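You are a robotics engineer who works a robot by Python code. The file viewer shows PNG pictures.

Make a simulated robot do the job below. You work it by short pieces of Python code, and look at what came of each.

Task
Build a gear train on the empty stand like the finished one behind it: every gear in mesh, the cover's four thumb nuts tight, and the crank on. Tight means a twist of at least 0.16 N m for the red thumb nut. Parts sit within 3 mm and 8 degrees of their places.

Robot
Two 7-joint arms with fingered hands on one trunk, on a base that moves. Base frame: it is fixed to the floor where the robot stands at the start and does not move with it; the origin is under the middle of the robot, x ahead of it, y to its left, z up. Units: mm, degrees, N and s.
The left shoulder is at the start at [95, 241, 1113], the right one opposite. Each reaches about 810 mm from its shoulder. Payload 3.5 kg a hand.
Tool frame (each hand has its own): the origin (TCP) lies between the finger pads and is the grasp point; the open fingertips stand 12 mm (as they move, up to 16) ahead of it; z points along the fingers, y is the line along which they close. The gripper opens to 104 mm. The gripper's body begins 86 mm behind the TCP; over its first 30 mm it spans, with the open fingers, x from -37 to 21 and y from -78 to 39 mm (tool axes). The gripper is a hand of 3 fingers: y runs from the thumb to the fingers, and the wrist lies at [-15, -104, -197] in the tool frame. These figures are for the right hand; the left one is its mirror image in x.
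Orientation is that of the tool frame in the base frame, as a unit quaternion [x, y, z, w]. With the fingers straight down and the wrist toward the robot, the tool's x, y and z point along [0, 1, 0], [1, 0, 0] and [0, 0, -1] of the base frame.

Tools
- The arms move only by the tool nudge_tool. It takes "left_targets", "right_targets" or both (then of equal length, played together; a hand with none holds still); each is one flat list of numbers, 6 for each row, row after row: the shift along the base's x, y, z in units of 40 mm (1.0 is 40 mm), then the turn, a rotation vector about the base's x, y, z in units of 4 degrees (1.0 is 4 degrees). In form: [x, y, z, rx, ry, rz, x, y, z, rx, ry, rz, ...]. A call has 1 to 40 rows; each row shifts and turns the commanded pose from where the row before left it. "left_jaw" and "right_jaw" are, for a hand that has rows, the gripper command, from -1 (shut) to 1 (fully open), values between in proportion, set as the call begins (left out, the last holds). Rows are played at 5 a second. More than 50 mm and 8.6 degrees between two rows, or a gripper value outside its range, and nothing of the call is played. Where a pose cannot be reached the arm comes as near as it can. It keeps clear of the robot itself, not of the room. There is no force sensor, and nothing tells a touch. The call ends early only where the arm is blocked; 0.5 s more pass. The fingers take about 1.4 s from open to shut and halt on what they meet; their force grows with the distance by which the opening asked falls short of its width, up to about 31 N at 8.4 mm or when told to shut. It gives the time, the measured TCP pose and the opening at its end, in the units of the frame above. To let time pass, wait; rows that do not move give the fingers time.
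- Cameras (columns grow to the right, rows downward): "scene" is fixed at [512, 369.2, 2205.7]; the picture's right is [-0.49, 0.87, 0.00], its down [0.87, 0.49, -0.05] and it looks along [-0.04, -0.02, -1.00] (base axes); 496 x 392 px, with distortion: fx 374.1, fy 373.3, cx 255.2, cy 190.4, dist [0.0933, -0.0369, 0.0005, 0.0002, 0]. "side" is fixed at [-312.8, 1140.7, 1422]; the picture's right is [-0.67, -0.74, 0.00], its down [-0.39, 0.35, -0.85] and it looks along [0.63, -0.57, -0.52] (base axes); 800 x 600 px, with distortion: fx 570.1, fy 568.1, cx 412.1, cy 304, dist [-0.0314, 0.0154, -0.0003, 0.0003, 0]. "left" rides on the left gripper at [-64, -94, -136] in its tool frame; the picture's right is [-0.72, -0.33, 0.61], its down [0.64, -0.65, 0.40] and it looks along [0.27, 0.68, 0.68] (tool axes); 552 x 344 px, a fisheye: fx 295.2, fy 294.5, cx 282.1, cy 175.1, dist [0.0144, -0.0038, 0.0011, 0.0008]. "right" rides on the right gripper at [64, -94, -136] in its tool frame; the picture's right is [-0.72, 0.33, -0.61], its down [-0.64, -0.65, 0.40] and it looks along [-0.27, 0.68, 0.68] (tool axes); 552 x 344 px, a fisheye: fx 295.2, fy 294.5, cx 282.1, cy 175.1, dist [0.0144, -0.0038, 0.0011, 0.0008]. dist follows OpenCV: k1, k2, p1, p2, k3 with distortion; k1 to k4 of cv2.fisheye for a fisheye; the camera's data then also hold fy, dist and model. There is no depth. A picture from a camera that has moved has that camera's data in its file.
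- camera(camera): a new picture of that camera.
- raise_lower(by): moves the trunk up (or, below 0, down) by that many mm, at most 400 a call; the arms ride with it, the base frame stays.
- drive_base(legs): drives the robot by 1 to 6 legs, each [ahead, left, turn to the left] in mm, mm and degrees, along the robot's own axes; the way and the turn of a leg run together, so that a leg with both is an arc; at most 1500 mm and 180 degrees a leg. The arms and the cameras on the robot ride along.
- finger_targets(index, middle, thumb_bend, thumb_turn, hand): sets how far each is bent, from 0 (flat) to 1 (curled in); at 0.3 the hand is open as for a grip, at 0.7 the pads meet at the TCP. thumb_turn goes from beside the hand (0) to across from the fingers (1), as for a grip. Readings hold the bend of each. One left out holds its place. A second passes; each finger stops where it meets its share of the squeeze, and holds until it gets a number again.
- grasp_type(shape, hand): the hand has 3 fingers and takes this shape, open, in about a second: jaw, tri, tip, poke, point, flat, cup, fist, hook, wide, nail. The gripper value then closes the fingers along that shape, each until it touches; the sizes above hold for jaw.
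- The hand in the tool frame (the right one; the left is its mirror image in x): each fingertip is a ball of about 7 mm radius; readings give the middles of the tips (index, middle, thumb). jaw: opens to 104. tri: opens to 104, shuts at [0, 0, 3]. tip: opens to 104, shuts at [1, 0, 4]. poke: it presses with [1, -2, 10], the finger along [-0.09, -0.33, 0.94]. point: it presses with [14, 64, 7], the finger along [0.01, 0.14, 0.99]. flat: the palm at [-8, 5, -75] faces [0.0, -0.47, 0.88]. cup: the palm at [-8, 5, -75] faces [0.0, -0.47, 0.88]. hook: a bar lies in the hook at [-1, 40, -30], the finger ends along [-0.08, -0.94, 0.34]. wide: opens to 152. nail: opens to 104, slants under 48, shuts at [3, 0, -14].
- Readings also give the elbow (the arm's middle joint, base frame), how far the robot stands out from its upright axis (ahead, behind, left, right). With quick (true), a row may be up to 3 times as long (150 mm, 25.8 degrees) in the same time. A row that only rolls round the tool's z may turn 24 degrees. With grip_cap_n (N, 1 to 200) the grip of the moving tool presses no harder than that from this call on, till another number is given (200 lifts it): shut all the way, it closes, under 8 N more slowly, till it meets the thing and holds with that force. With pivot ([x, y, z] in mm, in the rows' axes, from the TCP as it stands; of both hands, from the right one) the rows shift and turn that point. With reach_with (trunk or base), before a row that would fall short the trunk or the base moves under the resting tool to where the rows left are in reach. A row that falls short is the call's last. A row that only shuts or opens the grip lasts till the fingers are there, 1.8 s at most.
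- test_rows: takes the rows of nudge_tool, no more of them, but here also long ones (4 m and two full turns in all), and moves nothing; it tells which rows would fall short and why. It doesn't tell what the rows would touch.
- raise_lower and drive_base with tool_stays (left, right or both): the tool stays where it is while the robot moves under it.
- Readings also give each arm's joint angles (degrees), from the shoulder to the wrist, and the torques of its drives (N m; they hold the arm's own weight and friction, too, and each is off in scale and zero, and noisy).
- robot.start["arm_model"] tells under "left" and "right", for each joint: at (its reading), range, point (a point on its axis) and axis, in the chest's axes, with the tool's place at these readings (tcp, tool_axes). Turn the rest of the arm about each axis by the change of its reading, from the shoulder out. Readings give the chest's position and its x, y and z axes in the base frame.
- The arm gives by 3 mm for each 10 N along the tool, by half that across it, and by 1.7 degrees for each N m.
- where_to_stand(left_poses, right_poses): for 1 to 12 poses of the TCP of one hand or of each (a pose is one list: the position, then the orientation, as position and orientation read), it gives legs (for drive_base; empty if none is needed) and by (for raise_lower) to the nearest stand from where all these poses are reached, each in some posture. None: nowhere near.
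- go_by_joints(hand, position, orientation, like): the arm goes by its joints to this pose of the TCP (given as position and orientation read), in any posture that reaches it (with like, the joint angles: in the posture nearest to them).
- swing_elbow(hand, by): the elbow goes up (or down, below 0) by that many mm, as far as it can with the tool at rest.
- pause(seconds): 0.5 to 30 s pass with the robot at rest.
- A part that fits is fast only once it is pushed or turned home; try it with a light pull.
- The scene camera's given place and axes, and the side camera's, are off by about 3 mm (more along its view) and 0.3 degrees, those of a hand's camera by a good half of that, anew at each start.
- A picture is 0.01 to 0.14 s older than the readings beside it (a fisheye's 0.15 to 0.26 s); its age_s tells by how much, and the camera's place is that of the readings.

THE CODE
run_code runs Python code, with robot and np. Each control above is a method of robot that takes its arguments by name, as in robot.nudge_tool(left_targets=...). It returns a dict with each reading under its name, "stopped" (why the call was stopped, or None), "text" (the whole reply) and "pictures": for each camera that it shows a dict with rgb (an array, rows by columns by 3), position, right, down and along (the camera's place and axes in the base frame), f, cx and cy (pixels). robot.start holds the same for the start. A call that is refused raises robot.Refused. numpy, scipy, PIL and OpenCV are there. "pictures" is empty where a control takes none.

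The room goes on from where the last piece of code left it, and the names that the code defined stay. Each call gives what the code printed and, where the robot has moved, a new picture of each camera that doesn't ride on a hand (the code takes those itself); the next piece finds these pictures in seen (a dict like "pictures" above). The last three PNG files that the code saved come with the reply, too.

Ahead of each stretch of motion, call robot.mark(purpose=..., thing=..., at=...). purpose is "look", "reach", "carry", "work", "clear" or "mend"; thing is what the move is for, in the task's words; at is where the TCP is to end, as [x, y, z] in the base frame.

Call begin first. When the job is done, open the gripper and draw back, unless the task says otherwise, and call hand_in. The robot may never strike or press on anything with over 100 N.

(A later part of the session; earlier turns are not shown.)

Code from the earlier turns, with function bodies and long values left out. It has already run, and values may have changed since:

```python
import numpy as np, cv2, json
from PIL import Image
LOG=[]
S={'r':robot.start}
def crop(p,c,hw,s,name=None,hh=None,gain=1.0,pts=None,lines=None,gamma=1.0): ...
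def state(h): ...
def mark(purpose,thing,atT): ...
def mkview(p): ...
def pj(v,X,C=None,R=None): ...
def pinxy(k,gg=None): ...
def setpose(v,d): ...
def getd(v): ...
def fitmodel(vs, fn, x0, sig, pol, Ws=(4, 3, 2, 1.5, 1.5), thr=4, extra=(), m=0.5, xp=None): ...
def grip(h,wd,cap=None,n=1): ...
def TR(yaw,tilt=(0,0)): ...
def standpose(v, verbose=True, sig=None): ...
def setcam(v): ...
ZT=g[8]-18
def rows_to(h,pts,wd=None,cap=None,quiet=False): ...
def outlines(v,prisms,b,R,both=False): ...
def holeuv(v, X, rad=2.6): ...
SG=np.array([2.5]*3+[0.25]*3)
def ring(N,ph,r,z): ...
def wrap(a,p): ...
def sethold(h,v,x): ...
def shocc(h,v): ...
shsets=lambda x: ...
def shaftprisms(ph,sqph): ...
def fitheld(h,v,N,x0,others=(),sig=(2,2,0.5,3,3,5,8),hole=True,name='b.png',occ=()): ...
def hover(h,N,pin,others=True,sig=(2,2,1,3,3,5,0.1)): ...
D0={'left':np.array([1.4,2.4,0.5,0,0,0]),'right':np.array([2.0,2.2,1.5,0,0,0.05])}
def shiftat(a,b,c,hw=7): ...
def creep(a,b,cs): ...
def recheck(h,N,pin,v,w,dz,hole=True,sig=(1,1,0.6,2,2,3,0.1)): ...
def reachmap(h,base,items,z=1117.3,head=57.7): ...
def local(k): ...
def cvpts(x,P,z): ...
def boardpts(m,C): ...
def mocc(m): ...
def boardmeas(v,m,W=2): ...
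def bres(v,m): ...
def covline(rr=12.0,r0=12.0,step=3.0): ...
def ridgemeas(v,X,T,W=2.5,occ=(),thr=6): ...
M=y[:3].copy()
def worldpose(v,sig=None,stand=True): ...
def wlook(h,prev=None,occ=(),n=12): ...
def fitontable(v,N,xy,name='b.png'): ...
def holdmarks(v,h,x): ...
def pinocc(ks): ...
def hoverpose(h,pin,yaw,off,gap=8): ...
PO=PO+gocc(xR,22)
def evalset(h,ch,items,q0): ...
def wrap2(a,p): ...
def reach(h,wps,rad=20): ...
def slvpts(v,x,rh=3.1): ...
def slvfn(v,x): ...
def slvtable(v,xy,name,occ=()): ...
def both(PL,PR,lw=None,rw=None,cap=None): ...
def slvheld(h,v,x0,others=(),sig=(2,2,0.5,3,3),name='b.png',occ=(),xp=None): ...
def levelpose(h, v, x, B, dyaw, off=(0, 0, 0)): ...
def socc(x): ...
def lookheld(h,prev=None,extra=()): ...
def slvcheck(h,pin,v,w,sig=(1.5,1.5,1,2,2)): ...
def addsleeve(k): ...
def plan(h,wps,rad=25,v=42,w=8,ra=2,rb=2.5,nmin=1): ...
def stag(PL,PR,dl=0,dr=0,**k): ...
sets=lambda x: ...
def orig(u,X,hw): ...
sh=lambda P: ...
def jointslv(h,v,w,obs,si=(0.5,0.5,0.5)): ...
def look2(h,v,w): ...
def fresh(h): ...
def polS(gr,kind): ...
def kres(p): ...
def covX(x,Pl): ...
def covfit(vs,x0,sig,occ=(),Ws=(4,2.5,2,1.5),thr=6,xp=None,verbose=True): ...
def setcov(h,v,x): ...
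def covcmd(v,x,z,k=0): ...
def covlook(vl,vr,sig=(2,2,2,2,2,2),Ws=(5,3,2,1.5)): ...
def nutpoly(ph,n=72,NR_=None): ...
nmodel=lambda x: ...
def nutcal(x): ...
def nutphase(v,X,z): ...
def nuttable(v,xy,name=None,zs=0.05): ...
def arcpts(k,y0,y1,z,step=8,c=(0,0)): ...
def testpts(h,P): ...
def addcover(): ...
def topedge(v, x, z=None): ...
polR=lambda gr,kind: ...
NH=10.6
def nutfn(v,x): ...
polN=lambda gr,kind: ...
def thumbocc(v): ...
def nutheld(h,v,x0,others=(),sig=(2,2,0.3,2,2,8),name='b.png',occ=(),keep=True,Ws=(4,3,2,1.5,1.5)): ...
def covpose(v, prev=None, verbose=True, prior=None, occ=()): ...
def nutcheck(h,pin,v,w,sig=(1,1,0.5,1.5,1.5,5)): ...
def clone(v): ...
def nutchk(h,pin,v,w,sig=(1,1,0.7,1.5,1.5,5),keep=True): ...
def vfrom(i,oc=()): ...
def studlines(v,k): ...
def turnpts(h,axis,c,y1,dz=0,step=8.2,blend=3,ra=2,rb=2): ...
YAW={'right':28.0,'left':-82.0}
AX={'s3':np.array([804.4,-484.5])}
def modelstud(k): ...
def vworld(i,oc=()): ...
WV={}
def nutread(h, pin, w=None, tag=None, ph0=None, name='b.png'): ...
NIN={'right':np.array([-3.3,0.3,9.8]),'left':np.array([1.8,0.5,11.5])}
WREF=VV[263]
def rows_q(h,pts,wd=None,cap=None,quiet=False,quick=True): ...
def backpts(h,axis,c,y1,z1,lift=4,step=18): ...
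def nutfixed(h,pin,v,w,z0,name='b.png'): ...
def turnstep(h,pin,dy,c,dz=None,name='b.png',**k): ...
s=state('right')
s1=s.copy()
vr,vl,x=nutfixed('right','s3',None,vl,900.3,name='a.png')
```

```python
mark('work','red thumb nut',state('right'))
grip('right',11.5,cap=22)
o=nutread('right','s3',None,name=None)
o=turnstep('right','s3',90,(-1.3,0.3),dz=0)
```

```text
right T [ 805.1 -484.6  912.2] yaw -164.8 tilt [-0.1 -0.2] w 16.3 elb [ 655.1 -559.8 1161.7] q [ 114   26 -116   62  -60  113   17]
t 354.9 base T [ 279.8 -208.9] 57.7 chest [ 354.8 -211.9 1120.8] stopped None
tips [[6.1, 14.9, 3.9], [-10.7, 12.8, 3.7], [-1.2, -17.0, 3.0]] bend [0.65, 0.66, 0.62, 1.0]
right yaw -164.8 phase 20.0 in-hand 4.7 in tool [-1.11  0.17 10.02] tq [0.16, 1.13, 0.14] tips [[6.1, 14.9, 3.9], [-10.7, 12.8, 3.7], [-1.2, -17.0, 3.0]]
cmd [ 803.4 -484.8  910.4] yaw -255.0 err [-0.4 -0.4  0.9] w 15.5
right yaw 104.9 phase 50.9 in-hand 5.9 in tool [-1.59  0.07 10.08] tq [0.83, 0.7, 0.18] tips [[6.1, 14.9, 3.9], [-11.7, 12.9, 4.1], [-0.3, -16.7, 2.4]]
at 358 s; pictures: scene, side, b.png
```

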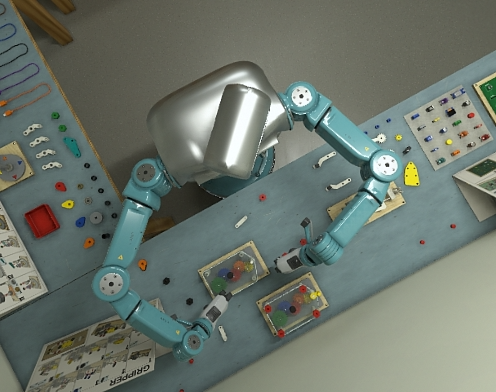

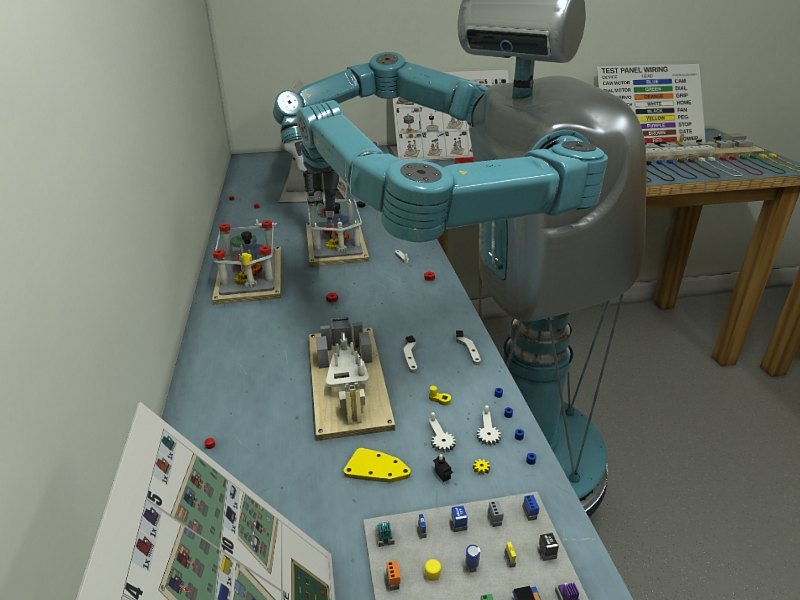

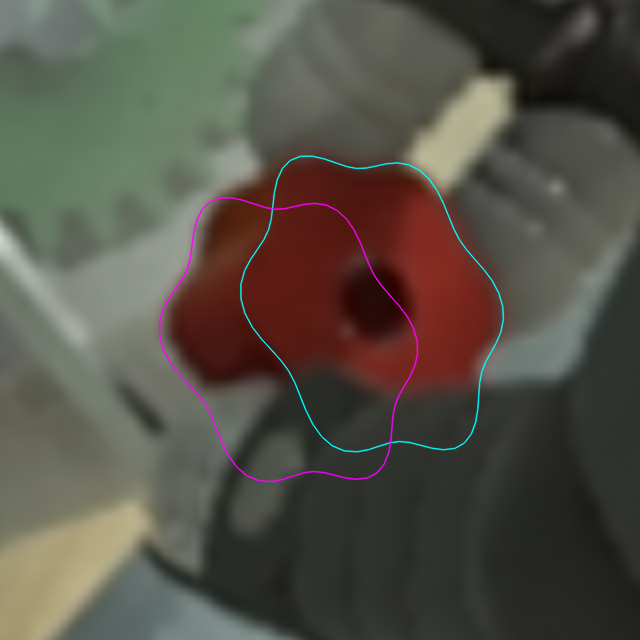

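```python
o=turnstep('right','s3',59,(-1.3,0.3),dz=-0.1)
o=nutread('right','s3',WREF)
```

```text
cmd [ 803.5 -483.5  910.3] yaw -314.0 err [-0.7 -0.3  0.5] w 15.7
right yaw 46.0 phase 51.6 in-hand 5.6 in tool [-1.1  -0.   10.12] tq [0.37, -0.2, 0.17] tips [[6.1, 14.9, 3.9], [-11.4, 14.1, 3.0], [-0.8, -16.8, 3.3]]
right yaw 46.0 phase 51.7 in-hand 5.6 in tool [-1.1   0.   10.12] tq [0.37, -0.2, 0.17] tips [[6.1, 14.9, 3.9], [-11.4, 14.1, 3.0], [-0.8, -16.8, 3.3]]
  other view: bore px [258.91  93.96] -> underside z 900.78 side -0.33 px
at 360 s; pictures: scene, side, b.png
```

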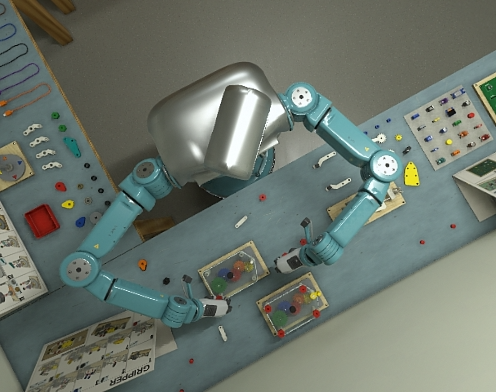

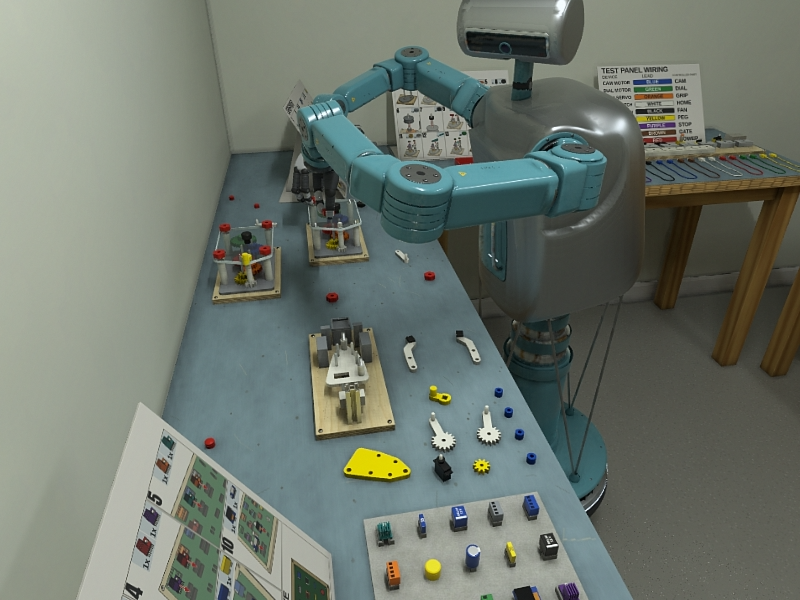

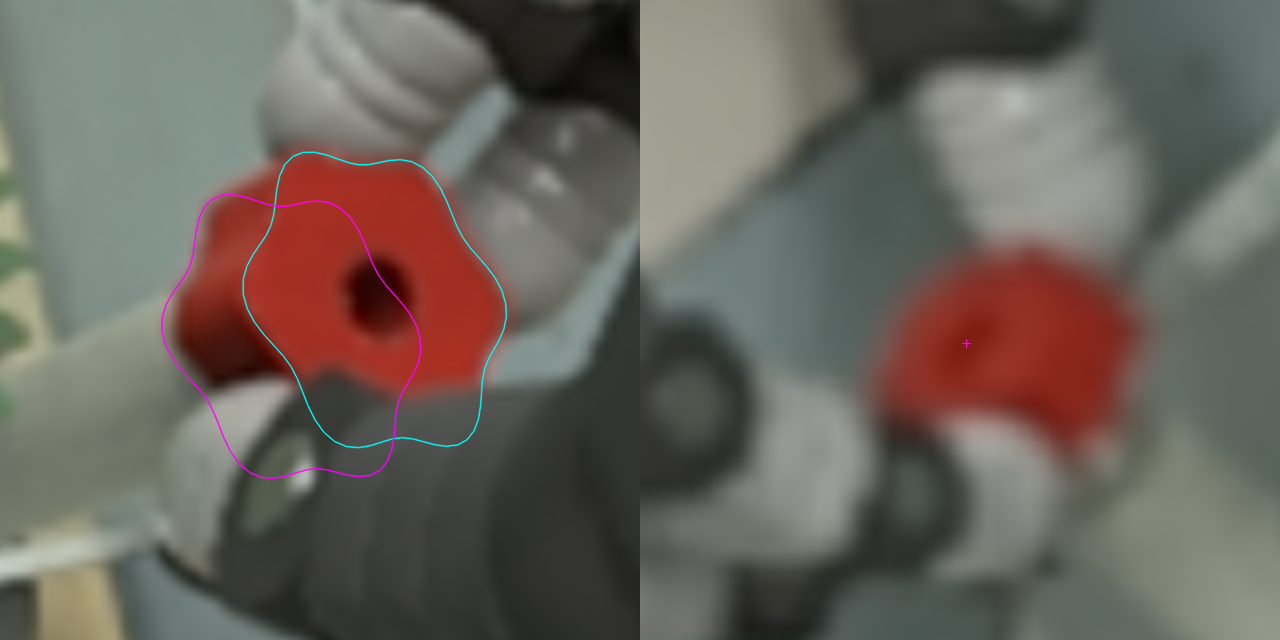

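```python
P=backpts('right',np.array([805.2,-484.5]),(-1.2,0.3),-10,910.0); mark('reach','red thumb nut',P[-1])
rows_q('right',P,wd=42); YAW['right']=-10.0
NIN['right']=np.array([-1.2,0.2,10.4])
o=nutread('right','s3',WREF,name=None)
vr,vl,x=nutfixed('right','s3',None,vl,900.5)
```

```text
right T [ 803.  -483.3  911.2] yaw -9.8 tilt [ 0.  -0.2] w 41.2 elb [ 535.5 -699.2 1181.4] q [ 130   59 -124  124 -122   65  -97]
t 365.8 base T [ 279.8 -208.9] 57.7 chest [ 355.1 -212.1 1115.5] stopped None
  right cmd [ 805.1 -483.3  910.   -10.     0.     0. ] err [-2.1 -0.   1.2] tips [[7.2, 27.1, 3.4], [-10.5, 28.0, 4.0], [-0.1, -29.1, 3.2]]
right yaw -9.7 phase 51.3 in-hand 1.0 in tool [-1.08 -0.06 10.89] tq [-0.54, -0.13, 0.06] tips [[7.2, 27.1, 3.4], [-10.5, 28.0, 4.0], [-0.1, -29.1, 3.2]]
  other view: bore px [259.2   93.35] -> underside z 901.07 side 0.32 px
right stand fit [ 3.63  2.45 -0.65 -0.05 -0.31 -0.1 ] +- [0.26 0.26 0.36] n 126 med 0.12 tcp [ 806.63 -480.84  910.55]
left stand fit [ 2.16  1.06 -1.07  0.07  0.08 -0.02] +- [0.34 0.29 0.56] n 322 med 0.14 tcp [ 776.21 -216.36  984.03]
nut [ 806.11 -481.57  900.3     0.13    0.34   -8.84] +- [0.13 0.15 0.17 0.39 0.38 0.66] (231, 0.25) [120, 111] | in tool [-0.82 -0.49 10.24] top [-0.81 -0.33 -0.36]
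phase 51.2 in-hand 1.1 pin-nut [-0.1 -0.2] axis in cmd frame [ 804.6 -484. ]
at 366 s; pictures: scene, side, b.png
```

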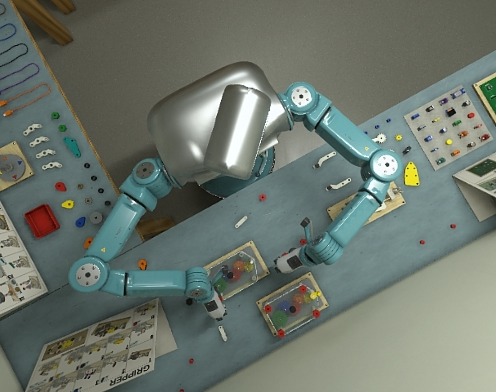

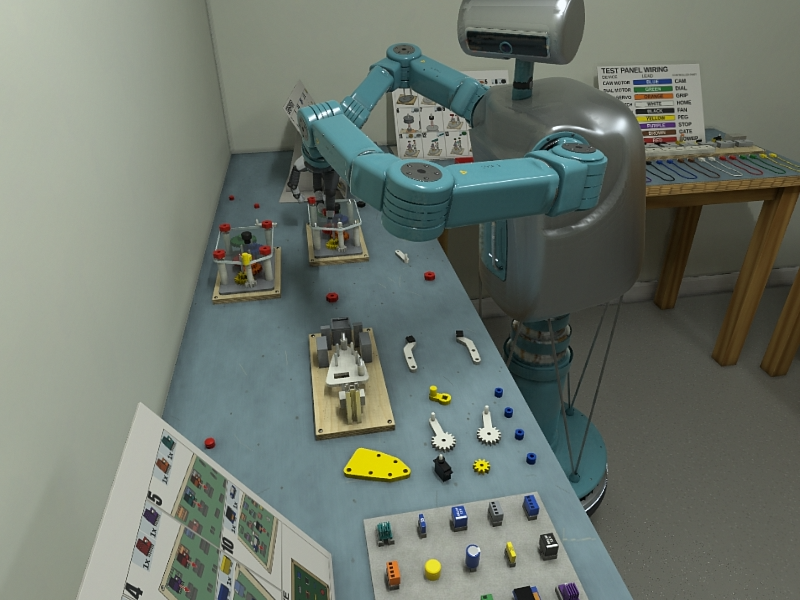

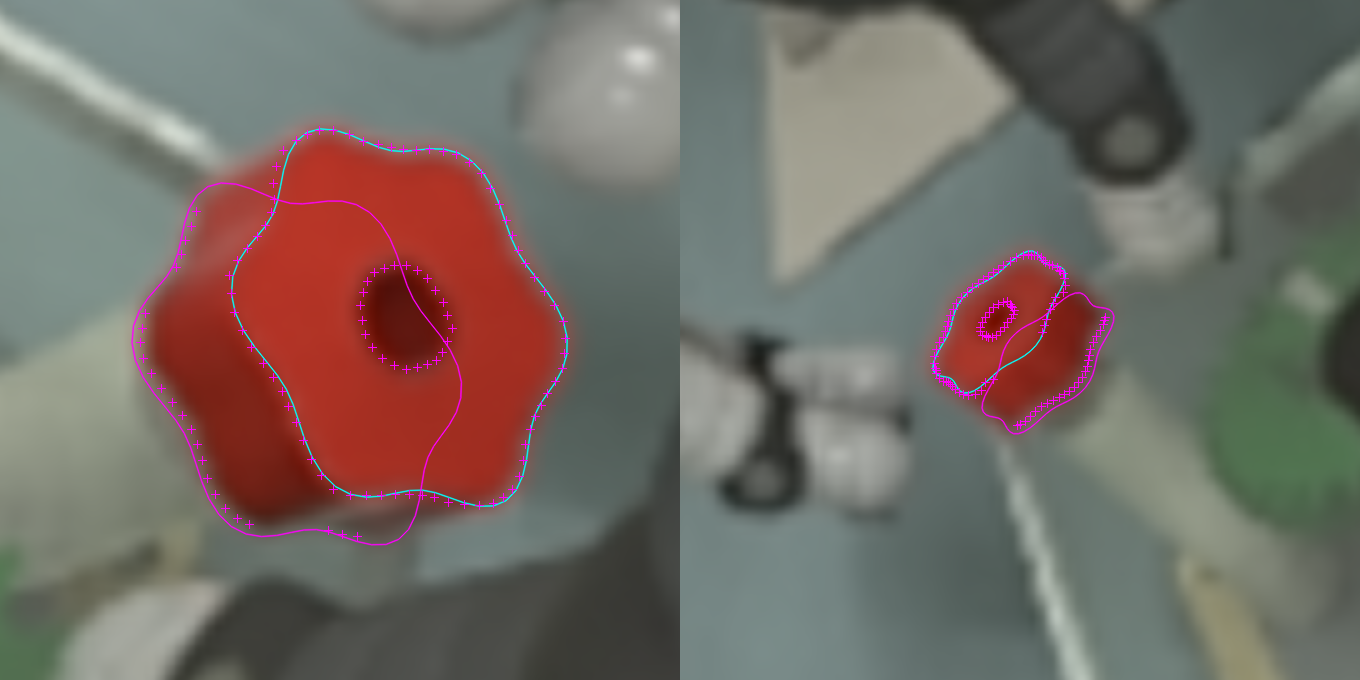

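```python
mark('work','red thumb nut',state('right'))
grip('right',10.0,cap=24)
o=nutread('right','s3',None,name=None); rel0=o['rel']
AX['s3']=np.array([804.6,-484.1])
o=turnstep('right','s3',90,(-1.1,0.2),dz=-0.1)
```

```text
right T [ 804.2 -483.6  911.1] yaw -9.9 tilt [ 0.  -0.2] w 16.7 elb [ 535.5 -699.2 1181.4] q [ 130   59 -124  124 -122   65  -96]
t 367.1 base T [ 279.8 -208.9] 57.7 chest [ 355.2 -212.  1115.4] stopped None
tips [[6.7, 15.1, 4.1], [-10.8, 14.0, 3.6], [0.4, -16.5, 2.0]] bend [0.65, 0.65, 0.63, 1.0]
right yaw -9.8 phase 50.3 in-hand 0.2 in tool [-1.63  1.37 10.66] tq [-0.99, 0.06, 0.02] tips [[6.7, 15.1, 4.1], [-10.8, 14.0, 3.6], [0.4, -16.5, 2.0]]
cmd [ 805.7 -484.1  909.9] yaw -100.0 err [0.1 0.7 1.6] w 15.6
right yaw -99.9 phase 18.4 in-hand 58.3 in tool [-1.05  0.36 10.61] tq [0.4, 1.37, -0.06] tips [[6.7, 15.1, 4.1], [-10.8, 14.0, 3.6], [0.8, -14.6, 1.6]]
at 370 s; pictures: scene, side, b.png
```

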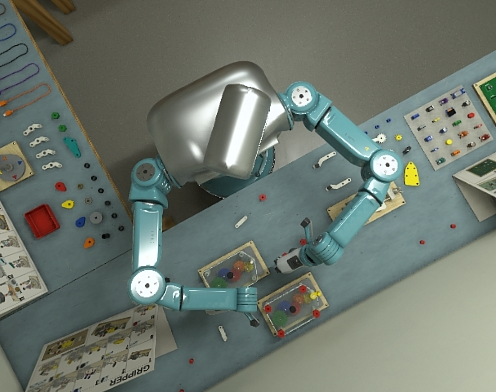

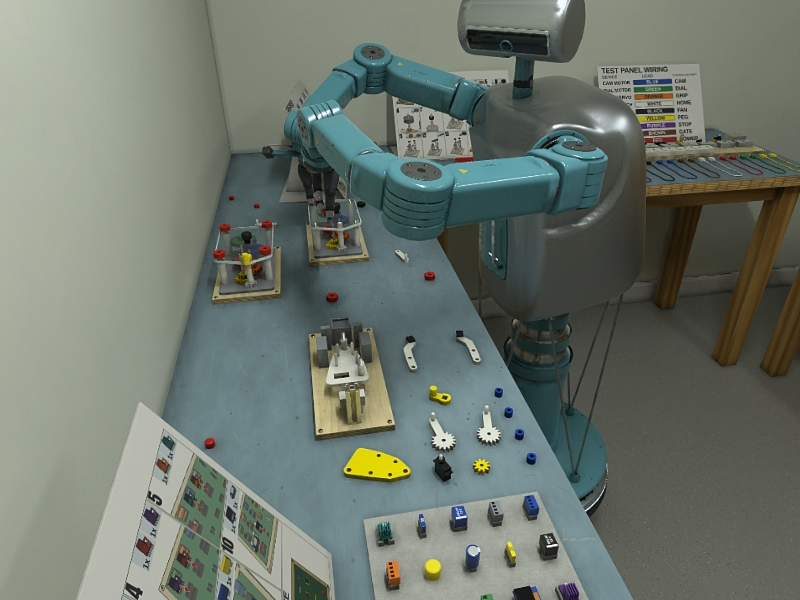

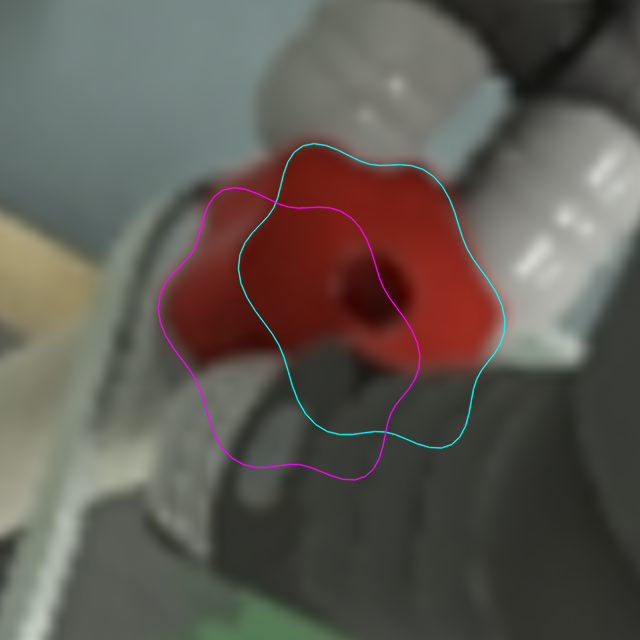

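```python
d60=lambda a:(a+30)%60-30
rel=o['rel']
for i in range(4):
    o=turnstep('right','s3',50,(-1.1,0.2),dz=-0.12)
    lag=d60(o['rel']-rel); rel=o['rel']; print('   lag',round(lag,1))
    if abs(lag)>6 or S['r']['right_joint torques'][6]>0.33 or abs(o['intool'][0]+1.3)>2.5: break
```

```text
cmd [ 805.3 -485.   909.8] yaw -150.0 err [-0.1 -1.5  1.3] w 15.7
right yaw -150.3 phase 32.6 in-hand 2.9 in tool [-1.5  -0.06 10.67] tq [0.65, 1.52, 0.04] tips [[6.5, 14.1, 2.6], [-10.8, 14.0, 3.6], [-0.2, -16.4, 2.7]]
   lag 4.6
cmd [ 804.4 -485.2  909.7] yaw -200.0 err [ 0.4 -0.2  1.4] w 15.6
right yaw 159.9 phase 39.3 in-hand 59.4 in tool [-1.43 -0.26 10.64] tq [1.11, 0.97, 0.1] tips [[4.8, 13.9, 4.2], [-10.7, 13.6, 2.4], [-0.5, -15.8, 2.8]]
   lag -3.5
cmd [ 803.6 -484.7  909.5] yaw -250.0 err [-1.5 -0.6  2.9] w 15.6
right yaw 109.8 phase 50.7 in-hand 0.8 in tool [-2.59 -0.36 10.61] tq [1.37, 0.05, 0.15] tips [[4.8, 13.9, 4.2], [-11.4, 13.9, 2.9], [-0.6, -16.0, 2.1]]
   lag 1.5
cmd [ 803.5 -483.7  909.4] yaw -300.0 err [-0.4  0.4  1.6] w 15.6
right yaw 60.5 phase 2.6 in-hand 2.1 in tool [-2.32 -0.23 10.66] tq [0.0, -1.12, -0.02] tips [[4.8, 13.9, 4.2], [-11.4, 13.9, 2.9], [-0.6, -16.0, 2.1]]
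   lag 1.2
at 378 s; pictures: scene, side, b.png
```

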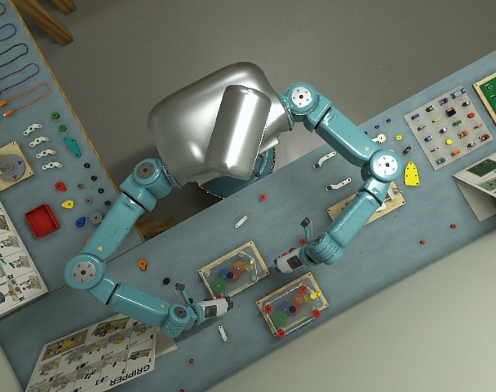

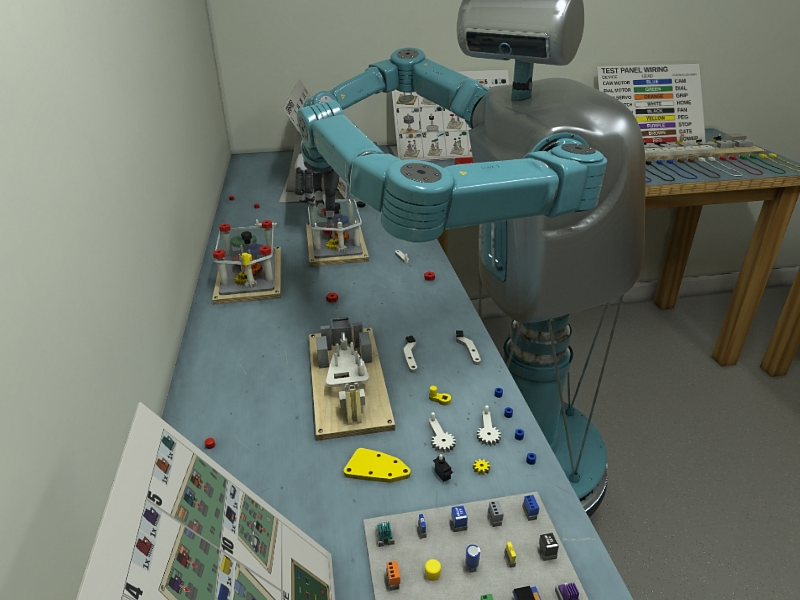

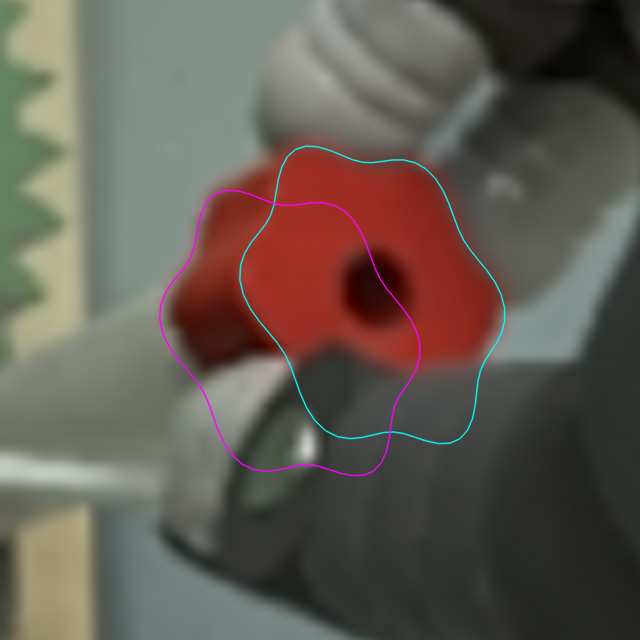

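```python
o=turnstep('right','s3',15,(-1.1,0.2),dz=0)
o=nutread('right','s3',WREF)
u=o['u']; u['occ']=list(PO)+[(np.r_[pinxy('s3'),899],np.r_[pinxy('s3'),915],15)]; setpose(u,getd(vl)); standpose(u,sig=SG)
def borez(u,pin,z=911):
    X=np.r_[pinxy(pin),z]; uv=holeuv(u,X,rad=2.2); c=pj(u,X)[0]; ez=pj(u,X+[0,0,1])[0]-c; n=np.array([-ez[1],ez[0]])/np.linalg.norm(ez)
    return round(z+(uv-c)@ez/(ez@ez)-NH,2),round((uv-c)@n,2)
print(borez(u,'s3'))
for p in LOG[260:]:
    if p['cam']=='left':
        w=mkview(p); setcam(w); w['occ']=u['occ']; setpose(w,getd(vl)); standpose(w,sig=SG,verbose=False); print(p['id'],round(p['r']['time'],1),borez(w,'s3',912))
```

```text
cmd [ 803.7 -483.5  909.4] yaw -315.0 err [-0.5  0.6  1.5] w 15.5
right yaw 45.2 phase 49.1 in-hand 3.9 in tool [-2.1  -0.2  10.69] tq [-0.01, -0.84, 0.06] tips [[4.8, 13.9, 4.2], [-11.4, 13.9, 2.9], [-0.6, -16.0, 2.1]]
right yaw 45.2 phase 49.3 in-hand 4.1 in tool [-2.08 -0.21 10.67] tq [-0.01, -0.84, 0.06] tips [[4.8, 13.9, 4.2], [-11.4, 13.9, 2.9], [-0.6, -16.0, 2.1]]
  other view: bore px [259.51  94.31] -> underside z 899.67 side -0.22 px
left stand fit [ 1.18  1.25 -0.19  0.07  0.04 -0.03] +- [0.34 0.3  0.57] n 320 med 0.13 tcp [ 775.68 -216.13  984.71]
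(np.float64(899.73), np.float64(-0.25))
261 308.3 (np.float64(903.43), np.float64(-0.13))
263 313.4 (np.float64(902.93), np.float64(-0.04))
265 313.4 (np.float64(902.92), np.float64(-0.04))
267 316.8 (np.float64(902.05), np.float64(1.9))
269 318.9 (np.float64(902.35), np.float64(-0.33))
271 325.1 (np.float64(902.29), np.float64(-0.32))
273 325.1 (np.float64(902.31), np.float64(-0.31))
275 326.6 (np.float64(902.47), np.float64(-0.34))
277 332.0 (np.float64(901.97), np.float64(0.24))
280 337.5 (np.float64(901.38), np.float64(-0.51))
282 343.5 (np.float64(901.49), np.float64(-0.34))
284 343.5 (np.float64(901.48), np.float64(-0.34))
290 353.6 (np.float64(901.06), np.float64(0.05))
292 353.6 (np.float64(901.07), np.float64(0.07))
297 360.1 (np.float64(900.68), np.float64(-0.58))
299 365.8 (np.float64(900.66), np.float64(-0.03))
301 365.8 (np.float64(900.65), np.float64(-0.03))
310 378.9 (np.float64(899.74), np.float64(-0.25))
at 379 s; pictures: scene, side, b.png
```

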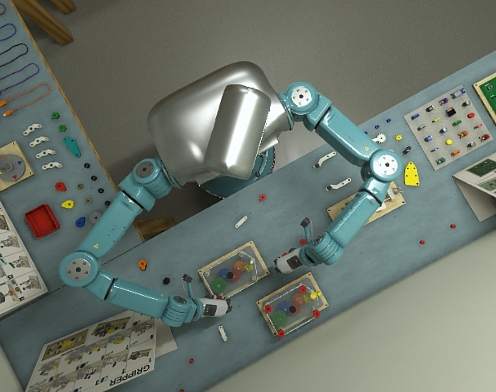

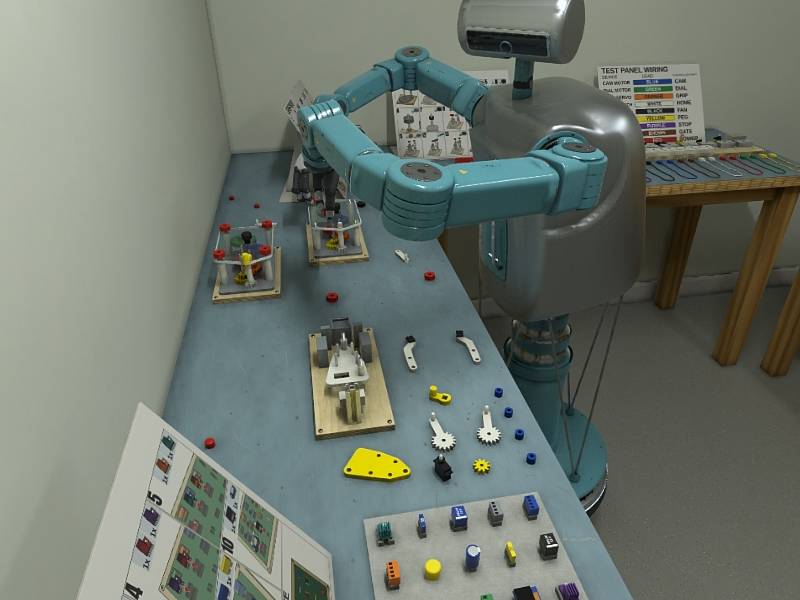

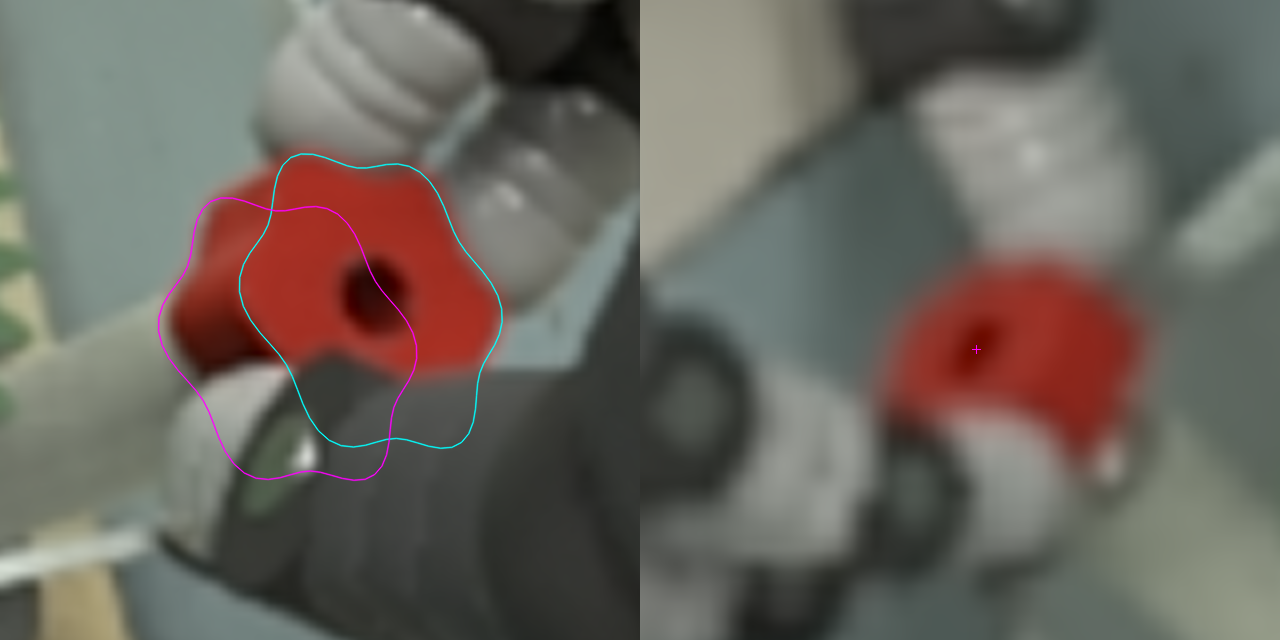

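```python
Xm=np.array([M[0]+0.1,M[1]+0.1,897.4,0,0,1.0])
for z0 in (897.4,899):
    Xm[2]=z0; xm,ms=covfit([WV[i] for i in (124,146,181,190,260)],Xm,(1,1,3,0.2,0.2,0.5),occ=[(np.r_[modelstud(k),900],np.r_[modelstud(k),908],14.5) for k in('s1','s2','s3','s4')])
# table nut A from stored views
ids=[]
for p in LOG:
    if p['cam'] in('left','right'):
        u=mkview(p); setcam(u); setpose(u,D0[u['cam']])
        for k,X in (('A',[569.7,-186.4]),('B',[785,-131])):
            X=np.r_[X,ZT+8]; c=pj(u,X)[0]
            if 15<c[0]<537 and 15<c[1]<329:
                px=u['p']['img'][int(c[1])-2:int(c[1])+3,int(c[0])-2:int(c[0])+3].reshape(-1,3).mean(0)
                d=np.linalg.norm(X-u['C'])
                if px[0]>1.8*px[1] and px[0]>70 and d<330: ids.append((p['id'],k,int(d),int(np.degrees(np.arcsin((u['C'][2]-X[2])/d)))))
print(ids)
```

```text
cover [ 956.97 -270.87  897.45   -0.03    0.09    0.87] +- [0.21 0.07 0.13 0.1  0.06 0.14] [(41, 0.13), (2, 0.23), (51, 0.08), (40, 0.11), (74, 0.11)]
cover [ 956.96 -270.87  897.46   -0.03    0.09    0.87] +- [0.21 0.07 0.13 0.1  0.06 0.14] [(41, 0.13), (2, 0.23), (51, 0.08), (40, 0.11), (74, 0.11)]
[(4, 'A', 295, 56), (6, 'A', 295, 56), (8, 'A', 227, 42), (8, 'B', 279, 33), (13, 'B', 321, 36), (16, 'A', 193, 46), (17, 'A', 194, 46), (19, 'A', 196, 47), (20, 'A', 196, 46), (82, 'B', 261, 44), (93, 'B', 328, 47), (95, 'B', 328, 47), (97, 'B', 321, 47), (101, 'B', 292, 42), (107, 'B', 322, 45), (118, 'B', 324, 45), (120, 'B', 321, 43), (122, 'B', 315, 42), (127, 'B', 273, 75), (147, 'B', 281, 35), (148, 'B', 271, 32), (149, 'B', 270, 32), (150, 'B', 279, 35), (151, 'B', 279, 35), (230, 'B', 257, 45), (232, 'B', 257, 45), (233, 'B', 234, 39), (234, 'B', 234, 39), (235, 'B', 245, 42), (248, 'B', 221, 47), (251, 'B', 203, 42), (254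, 'B', 204, 42)]
at 379 s; pictures: none, as the robot has not moved
```

```python
TV={}
for i in (82,93,107,127,147,230,233,248,251):
    u=mkview(LOG[i]); setcam(u); u['occ']=list(PO); setpose(u,D0[u['cam']])
    try: TV[i]=worldpose(u,sig=np.array([2,2,2,.25,.25,.25]))
    except Exception as e: print(i,e)
X0=np.r_[785,-131,ZT]
x,sd_,ms,q=fitmodel(list(TV.values()),nutfn,np.r_[X0,0,0,3],(3,3,3,0.3,0.3,10),polN,extra=[],m=-2.5,Ws=(4,3,2,1.5,1.5),thr=6); print(x,sd_,q,[len(m[1]) for m in ms],ZT)
pr_,b,R=nmodel(x); ims=[]
for m in ms:
    v=m[0]; hw=int(20*v['f']/np.linalg.norm(b-v['C'])); im=crop(v['p'],pj(v,b+[0,0,4])[0],hw,10,None,lines=outlines(v,pr_,b,R,True),gamma=0.8); ims.append(cv2.resize(im,(340,340),interpolation=cv2.INTER_AREA))
ims+= [ims[0]*0]*(10-len(ims))
Image.fromarray(np.vstack([np.hstack(ims[:5]),np.hstack(ims[5:10])])).save('a.png')
```

```text
left world fit [-0.65  3.07  0.34  0.06 -0.08 -0.01] +- [0.51 0.71 0.6 ] n 156 110 0 tcp [ 716.03 -100.38  872.84]
right world fit [ 1.77  1.75  1.5  -0.01  0.15 -0.02] +- [0.21 0.22 0.57] n 151 99 0 tcp [ 747.88 -324.92  941.8 ]
right world fit [3.13 1.51 4.93 0.04 0.07 0.  ] +- [0.15 0.12 0.27] n 217 164 0 tcp [ 748.8  -375.    927.13]
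left world fit [ 1.18  1.9  -1.08  0.02  0.06 -0.06] +- [0.51 0.4  0.88] n 7 209 0 tcp [851.29 -27.61 953.72]
right world fit [ 1.48  1.62  1.39  0.15 -0.12 -0.04] +- [0.4  0.6  0.71] n 28 50 0 tcp [ 669.93 -205.2   859.89]
left world fit [-0.63  2.73 -0.54  0.13  0.    0.04] +- [0.49 0.47 0.73] n 0 157 0 tcp [950.63  -9.92 871.46]
left world fit [-1.16  2.38  0.39  0.14 -0.08 -0.06] +- [0.54 0.56 0.75] n 0 127 0 tcp [949.07 -10.33 838.89]
right world fit [ 1.54  2.02 -0.24  0.06  0.01 -0.09] +- [0.42 0.19 0.55] n 29 37 0 tcp [ 810.01 -244.76  854.66]
right world fit [ 0.6   2.95  0.41 -0.02  0.1  -0.01] +- [0.53 0.16 0.52] n 21 40 0 tcp [ 811.01 -245.79  832.11]
[ 782.5 -131.4  822.4    0.     0.2    1.7] [0.  0.  0.  0.2 0.2 0.3] (1057, 0.3) [124, 122, 118, 96, 122, 120, 120, 118, 117] 819.6633581610445
at 379 s; pictures: a.png
```

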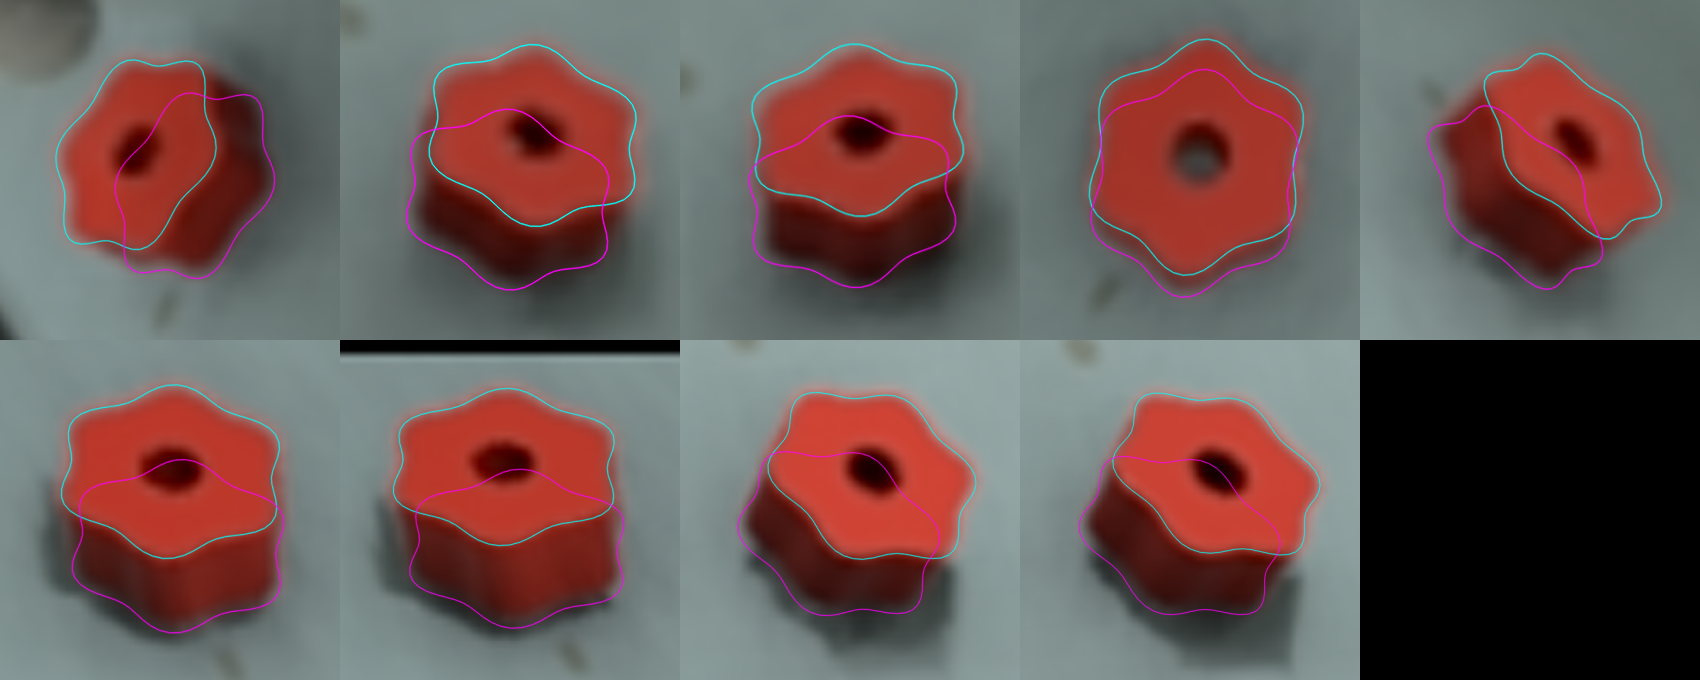

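```python
P=backpts('right',np.array([805.0,-484.4]),(-1.2,0.3),-12,909.6); mark('reach','red thumb nut',P[-1])
rows_q('right',P,wd=42); YAW['right']=-12.0
o=nutread('right','s3',None,name=None)
vr,vl,x=nutfixed('right','s3',None,vl,899.8); print(borez(vl,'s3'))
```

```text
right T [ 804.9 -483.1  911.6] yaw -11.7 tilt [-0.1 -0.1] w 40.9 elb [ 541.6 -695.8 1181.3] q [ 128   58 -123  124 -123   67  -94]
t 384.8 base T [ 279.8 -208.9] 57.7 chest [ 355.  -211.4 1120.3] stopped None
  right cmd [ 805.  -483.2  909.6  -12.     0.     0. ] err [-0.  0.  2.] tips [[5.4, 27.9, 3.9], [-10.9, 28.0, 3.8], [0.0, -28.5, 2.7]]
right yaw -11.7 phase 48.0 in-hand 59.7 in tool [-0.63  0.35 10.96] tq [-0.41, 0.02, -0.04] tips [[5.4, 27.9, 3.9], [-10.9, 28.0, 3.8], [0.0, -28.5, 2.7]]
right stand fit [ 0.8   2.87 -0.6   0.04 -0.28 -0.08] +- [0.27 0.26 0.37] n 128 med 0.14 tcp [ 805.72 -480.28  911.  ]
left stand fit [ 1.47  1.21 -0.25  0.07  0.13 -0.06] +- [0.35 0.31 0.58] n 320 med 0.14 tcp [ 775.89 -216.22  984.65]
nut [ 806.19 -481.19  899.83    0.29    0.52  -12.  ] +- [0.13 0.15 0.16 0.38 0.38 0.64] (227, 0.22) [120, 107] | in tool [-0.8   0.56 11.18] top [-0.82  0.75  0.58]
phase 48.0 in-hand 59.8 pin-nut [-0.2 -0.6] axis in cmd frame [ 805.4 -484.1]
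(np.float64(899.74), np.float64(-0.21))
at 385 s; pictures: scene, side, b.png
```

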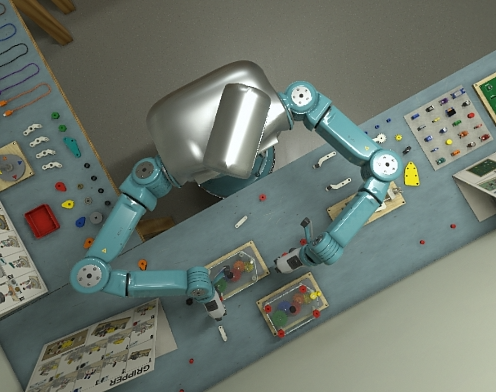

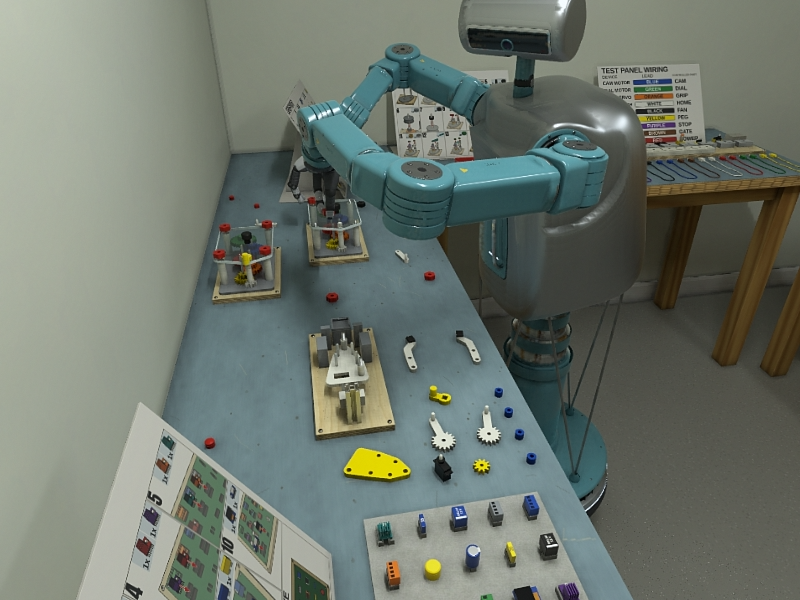

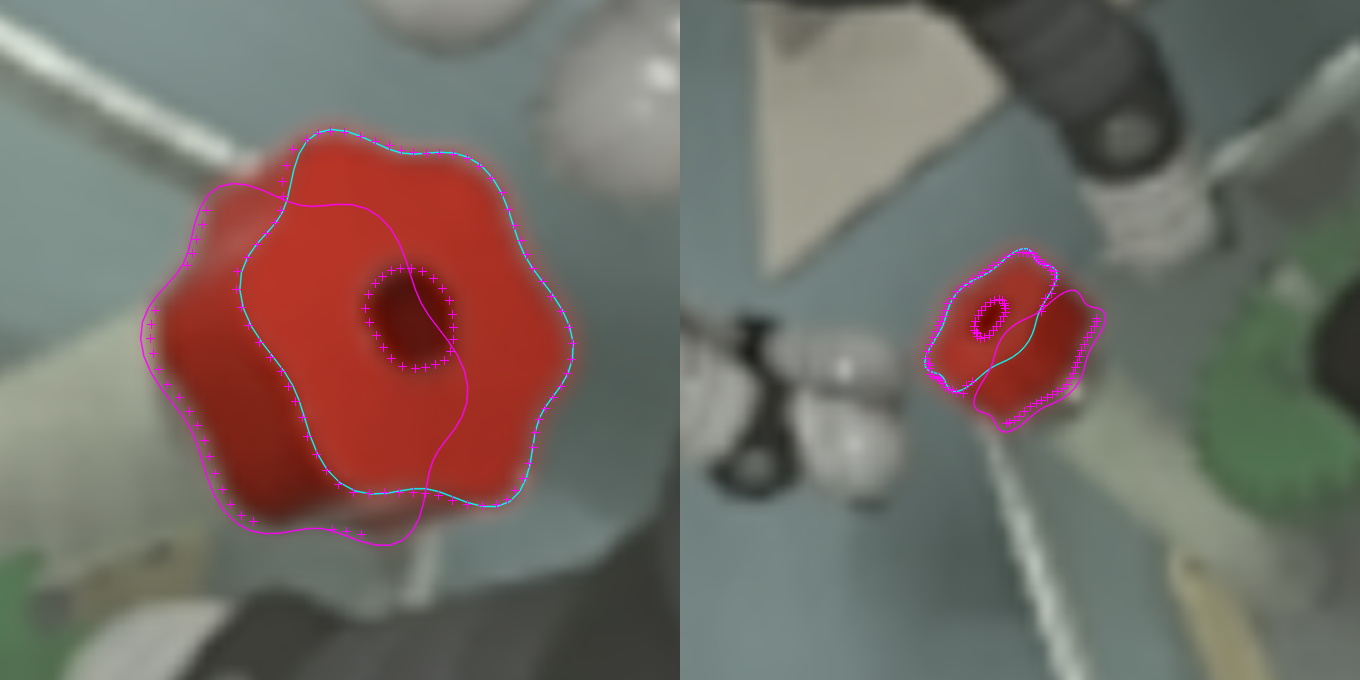

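```python
mark('work','red thumb nut',state('right'))
grip('right',10.0,cap=24)
o=nutread('right','s3',None,name=None); rel=o['rel']
for dy in (80,45,45,45,45,40):
    o=turnstep('right','s3',dy,(-1.1,0.2),dz=-dy/500)
    lag=d60(o['rel']-rel); rel=o['rel']; print('   lag',round(lag,1))
    if abs(lag)>6 or S['r']['right_joint torques'][6]>0.3 or abs(o['intool'][0]+1.3)>2.5: break
```

```text
right T [ 804.5 -482.8  911.2] yaw -11.7 tilt [-0.1 -0. ] w 17.9 elb [ 540.6 -697.1 1177.7] q [ 128   58 -123  124 -123   67  -94]
t 386.1 base T [ 279.8 -208.9] 57.7 chest [ 354.8 -211.3 1120.3] stopped None
tips [[6.6, 14.8, 3.9], [-10.7, 14.7, 1.7], [0.2, -15.7, 2.4]] bend [0.64, 0.65, 0.63, 1.0]
right yaw -11.7 phase 51.5 in-hand 3.2 in tool [-1.1   1.   10.68] tq [-0.89, 0.07, 0.0] tips [[6.6, 14.8, 3.9], [-10.7, 14.7, 1.7], [0.2, -15.7, 2.4]]
cmd [ 805.7 -483.9  909.4] yaw -92.0 err [ 0.4 -0.3  2.5] w 17.0
right yaw -91.9 phase 28.1 in-hand 60.0 in tool [-0.64 -0.35 10.64] tq [-0.36, 0.81, 0.06] tips [[6.6, 14.8, 3.9], [-10.3, 14.1, 3.5], [0.1, -15.2, 1.9]]
   lag -3.3
cmd [ 805.5 -484.8  909.4] yaw -137.0 err [0.3 1.7 1.5] w 16.9
right yaw -136.7 phase 52.6 in-hand 9.3 in tool [-1.19  0.02 10.66] tq [0.24, 1.41, 0.02] tips [[7.6, 13.4, 3.9], [-10.3, 14.1, 3.5], [-0.8, -16.3, 2.2]]
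   lag 9.4
at 391 s; pictures: scene, side, b.png
```

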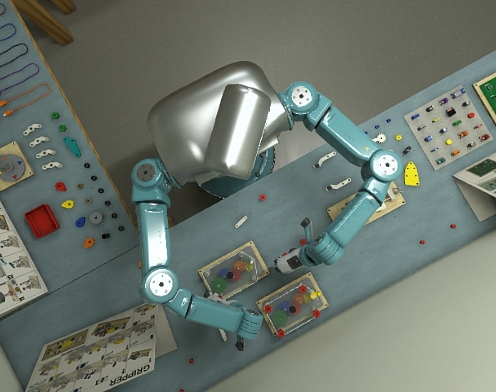

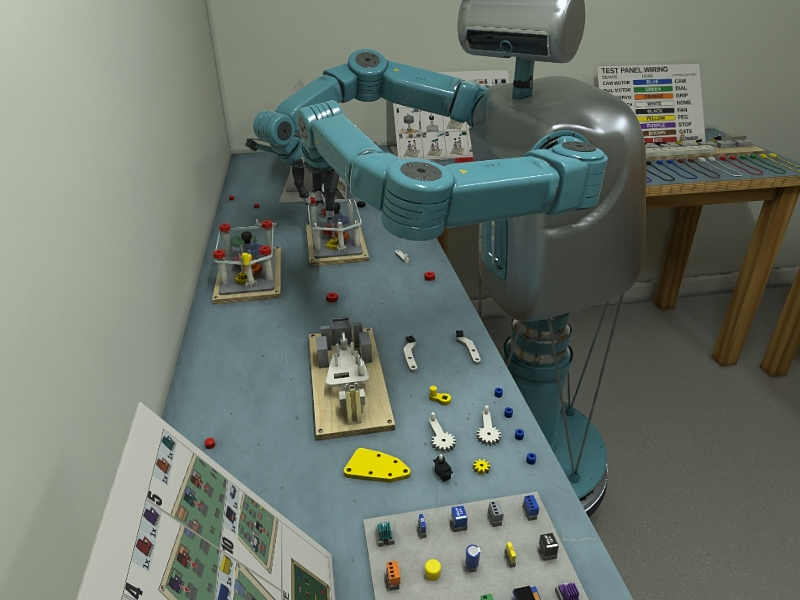

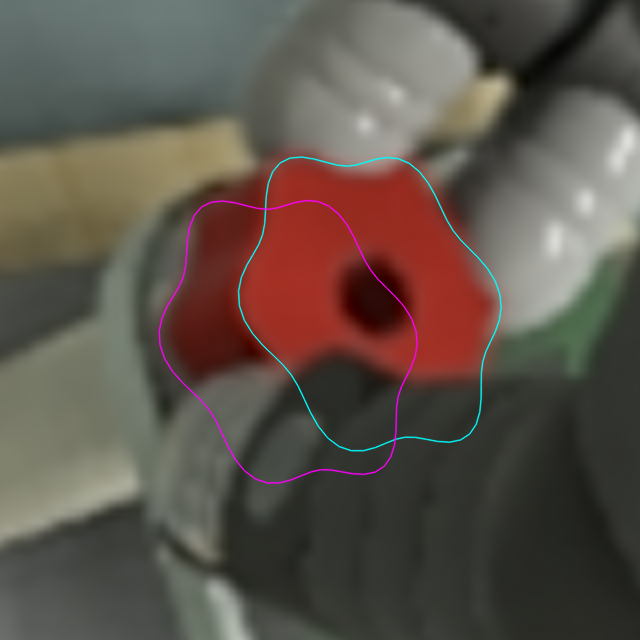

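```python
o=turnstep('right','s3',25,(-1.1,0.2),dz=0)
lag=d60(o['rel']-rel); rel=o['rel']; print('   lag',round(lag,1))
```

```text
cmd [ 805.1 -485.1  909.4] yaw -162.0 err [-0.1  0.1  1.4] w 16.5
right yaw -161.9 phase 27.7 in-hand 9.6 in tool [-0.96 -0.2  10.72] tq [0.42, 1.53, 0.17] tips [[7.5, 14.1, 3.3], [-10.8, 13.4, 1.6], [1.6, -16.4, 1.5]]
   lag 0.3
at 392 s; pictures: scene, side, b.png
```

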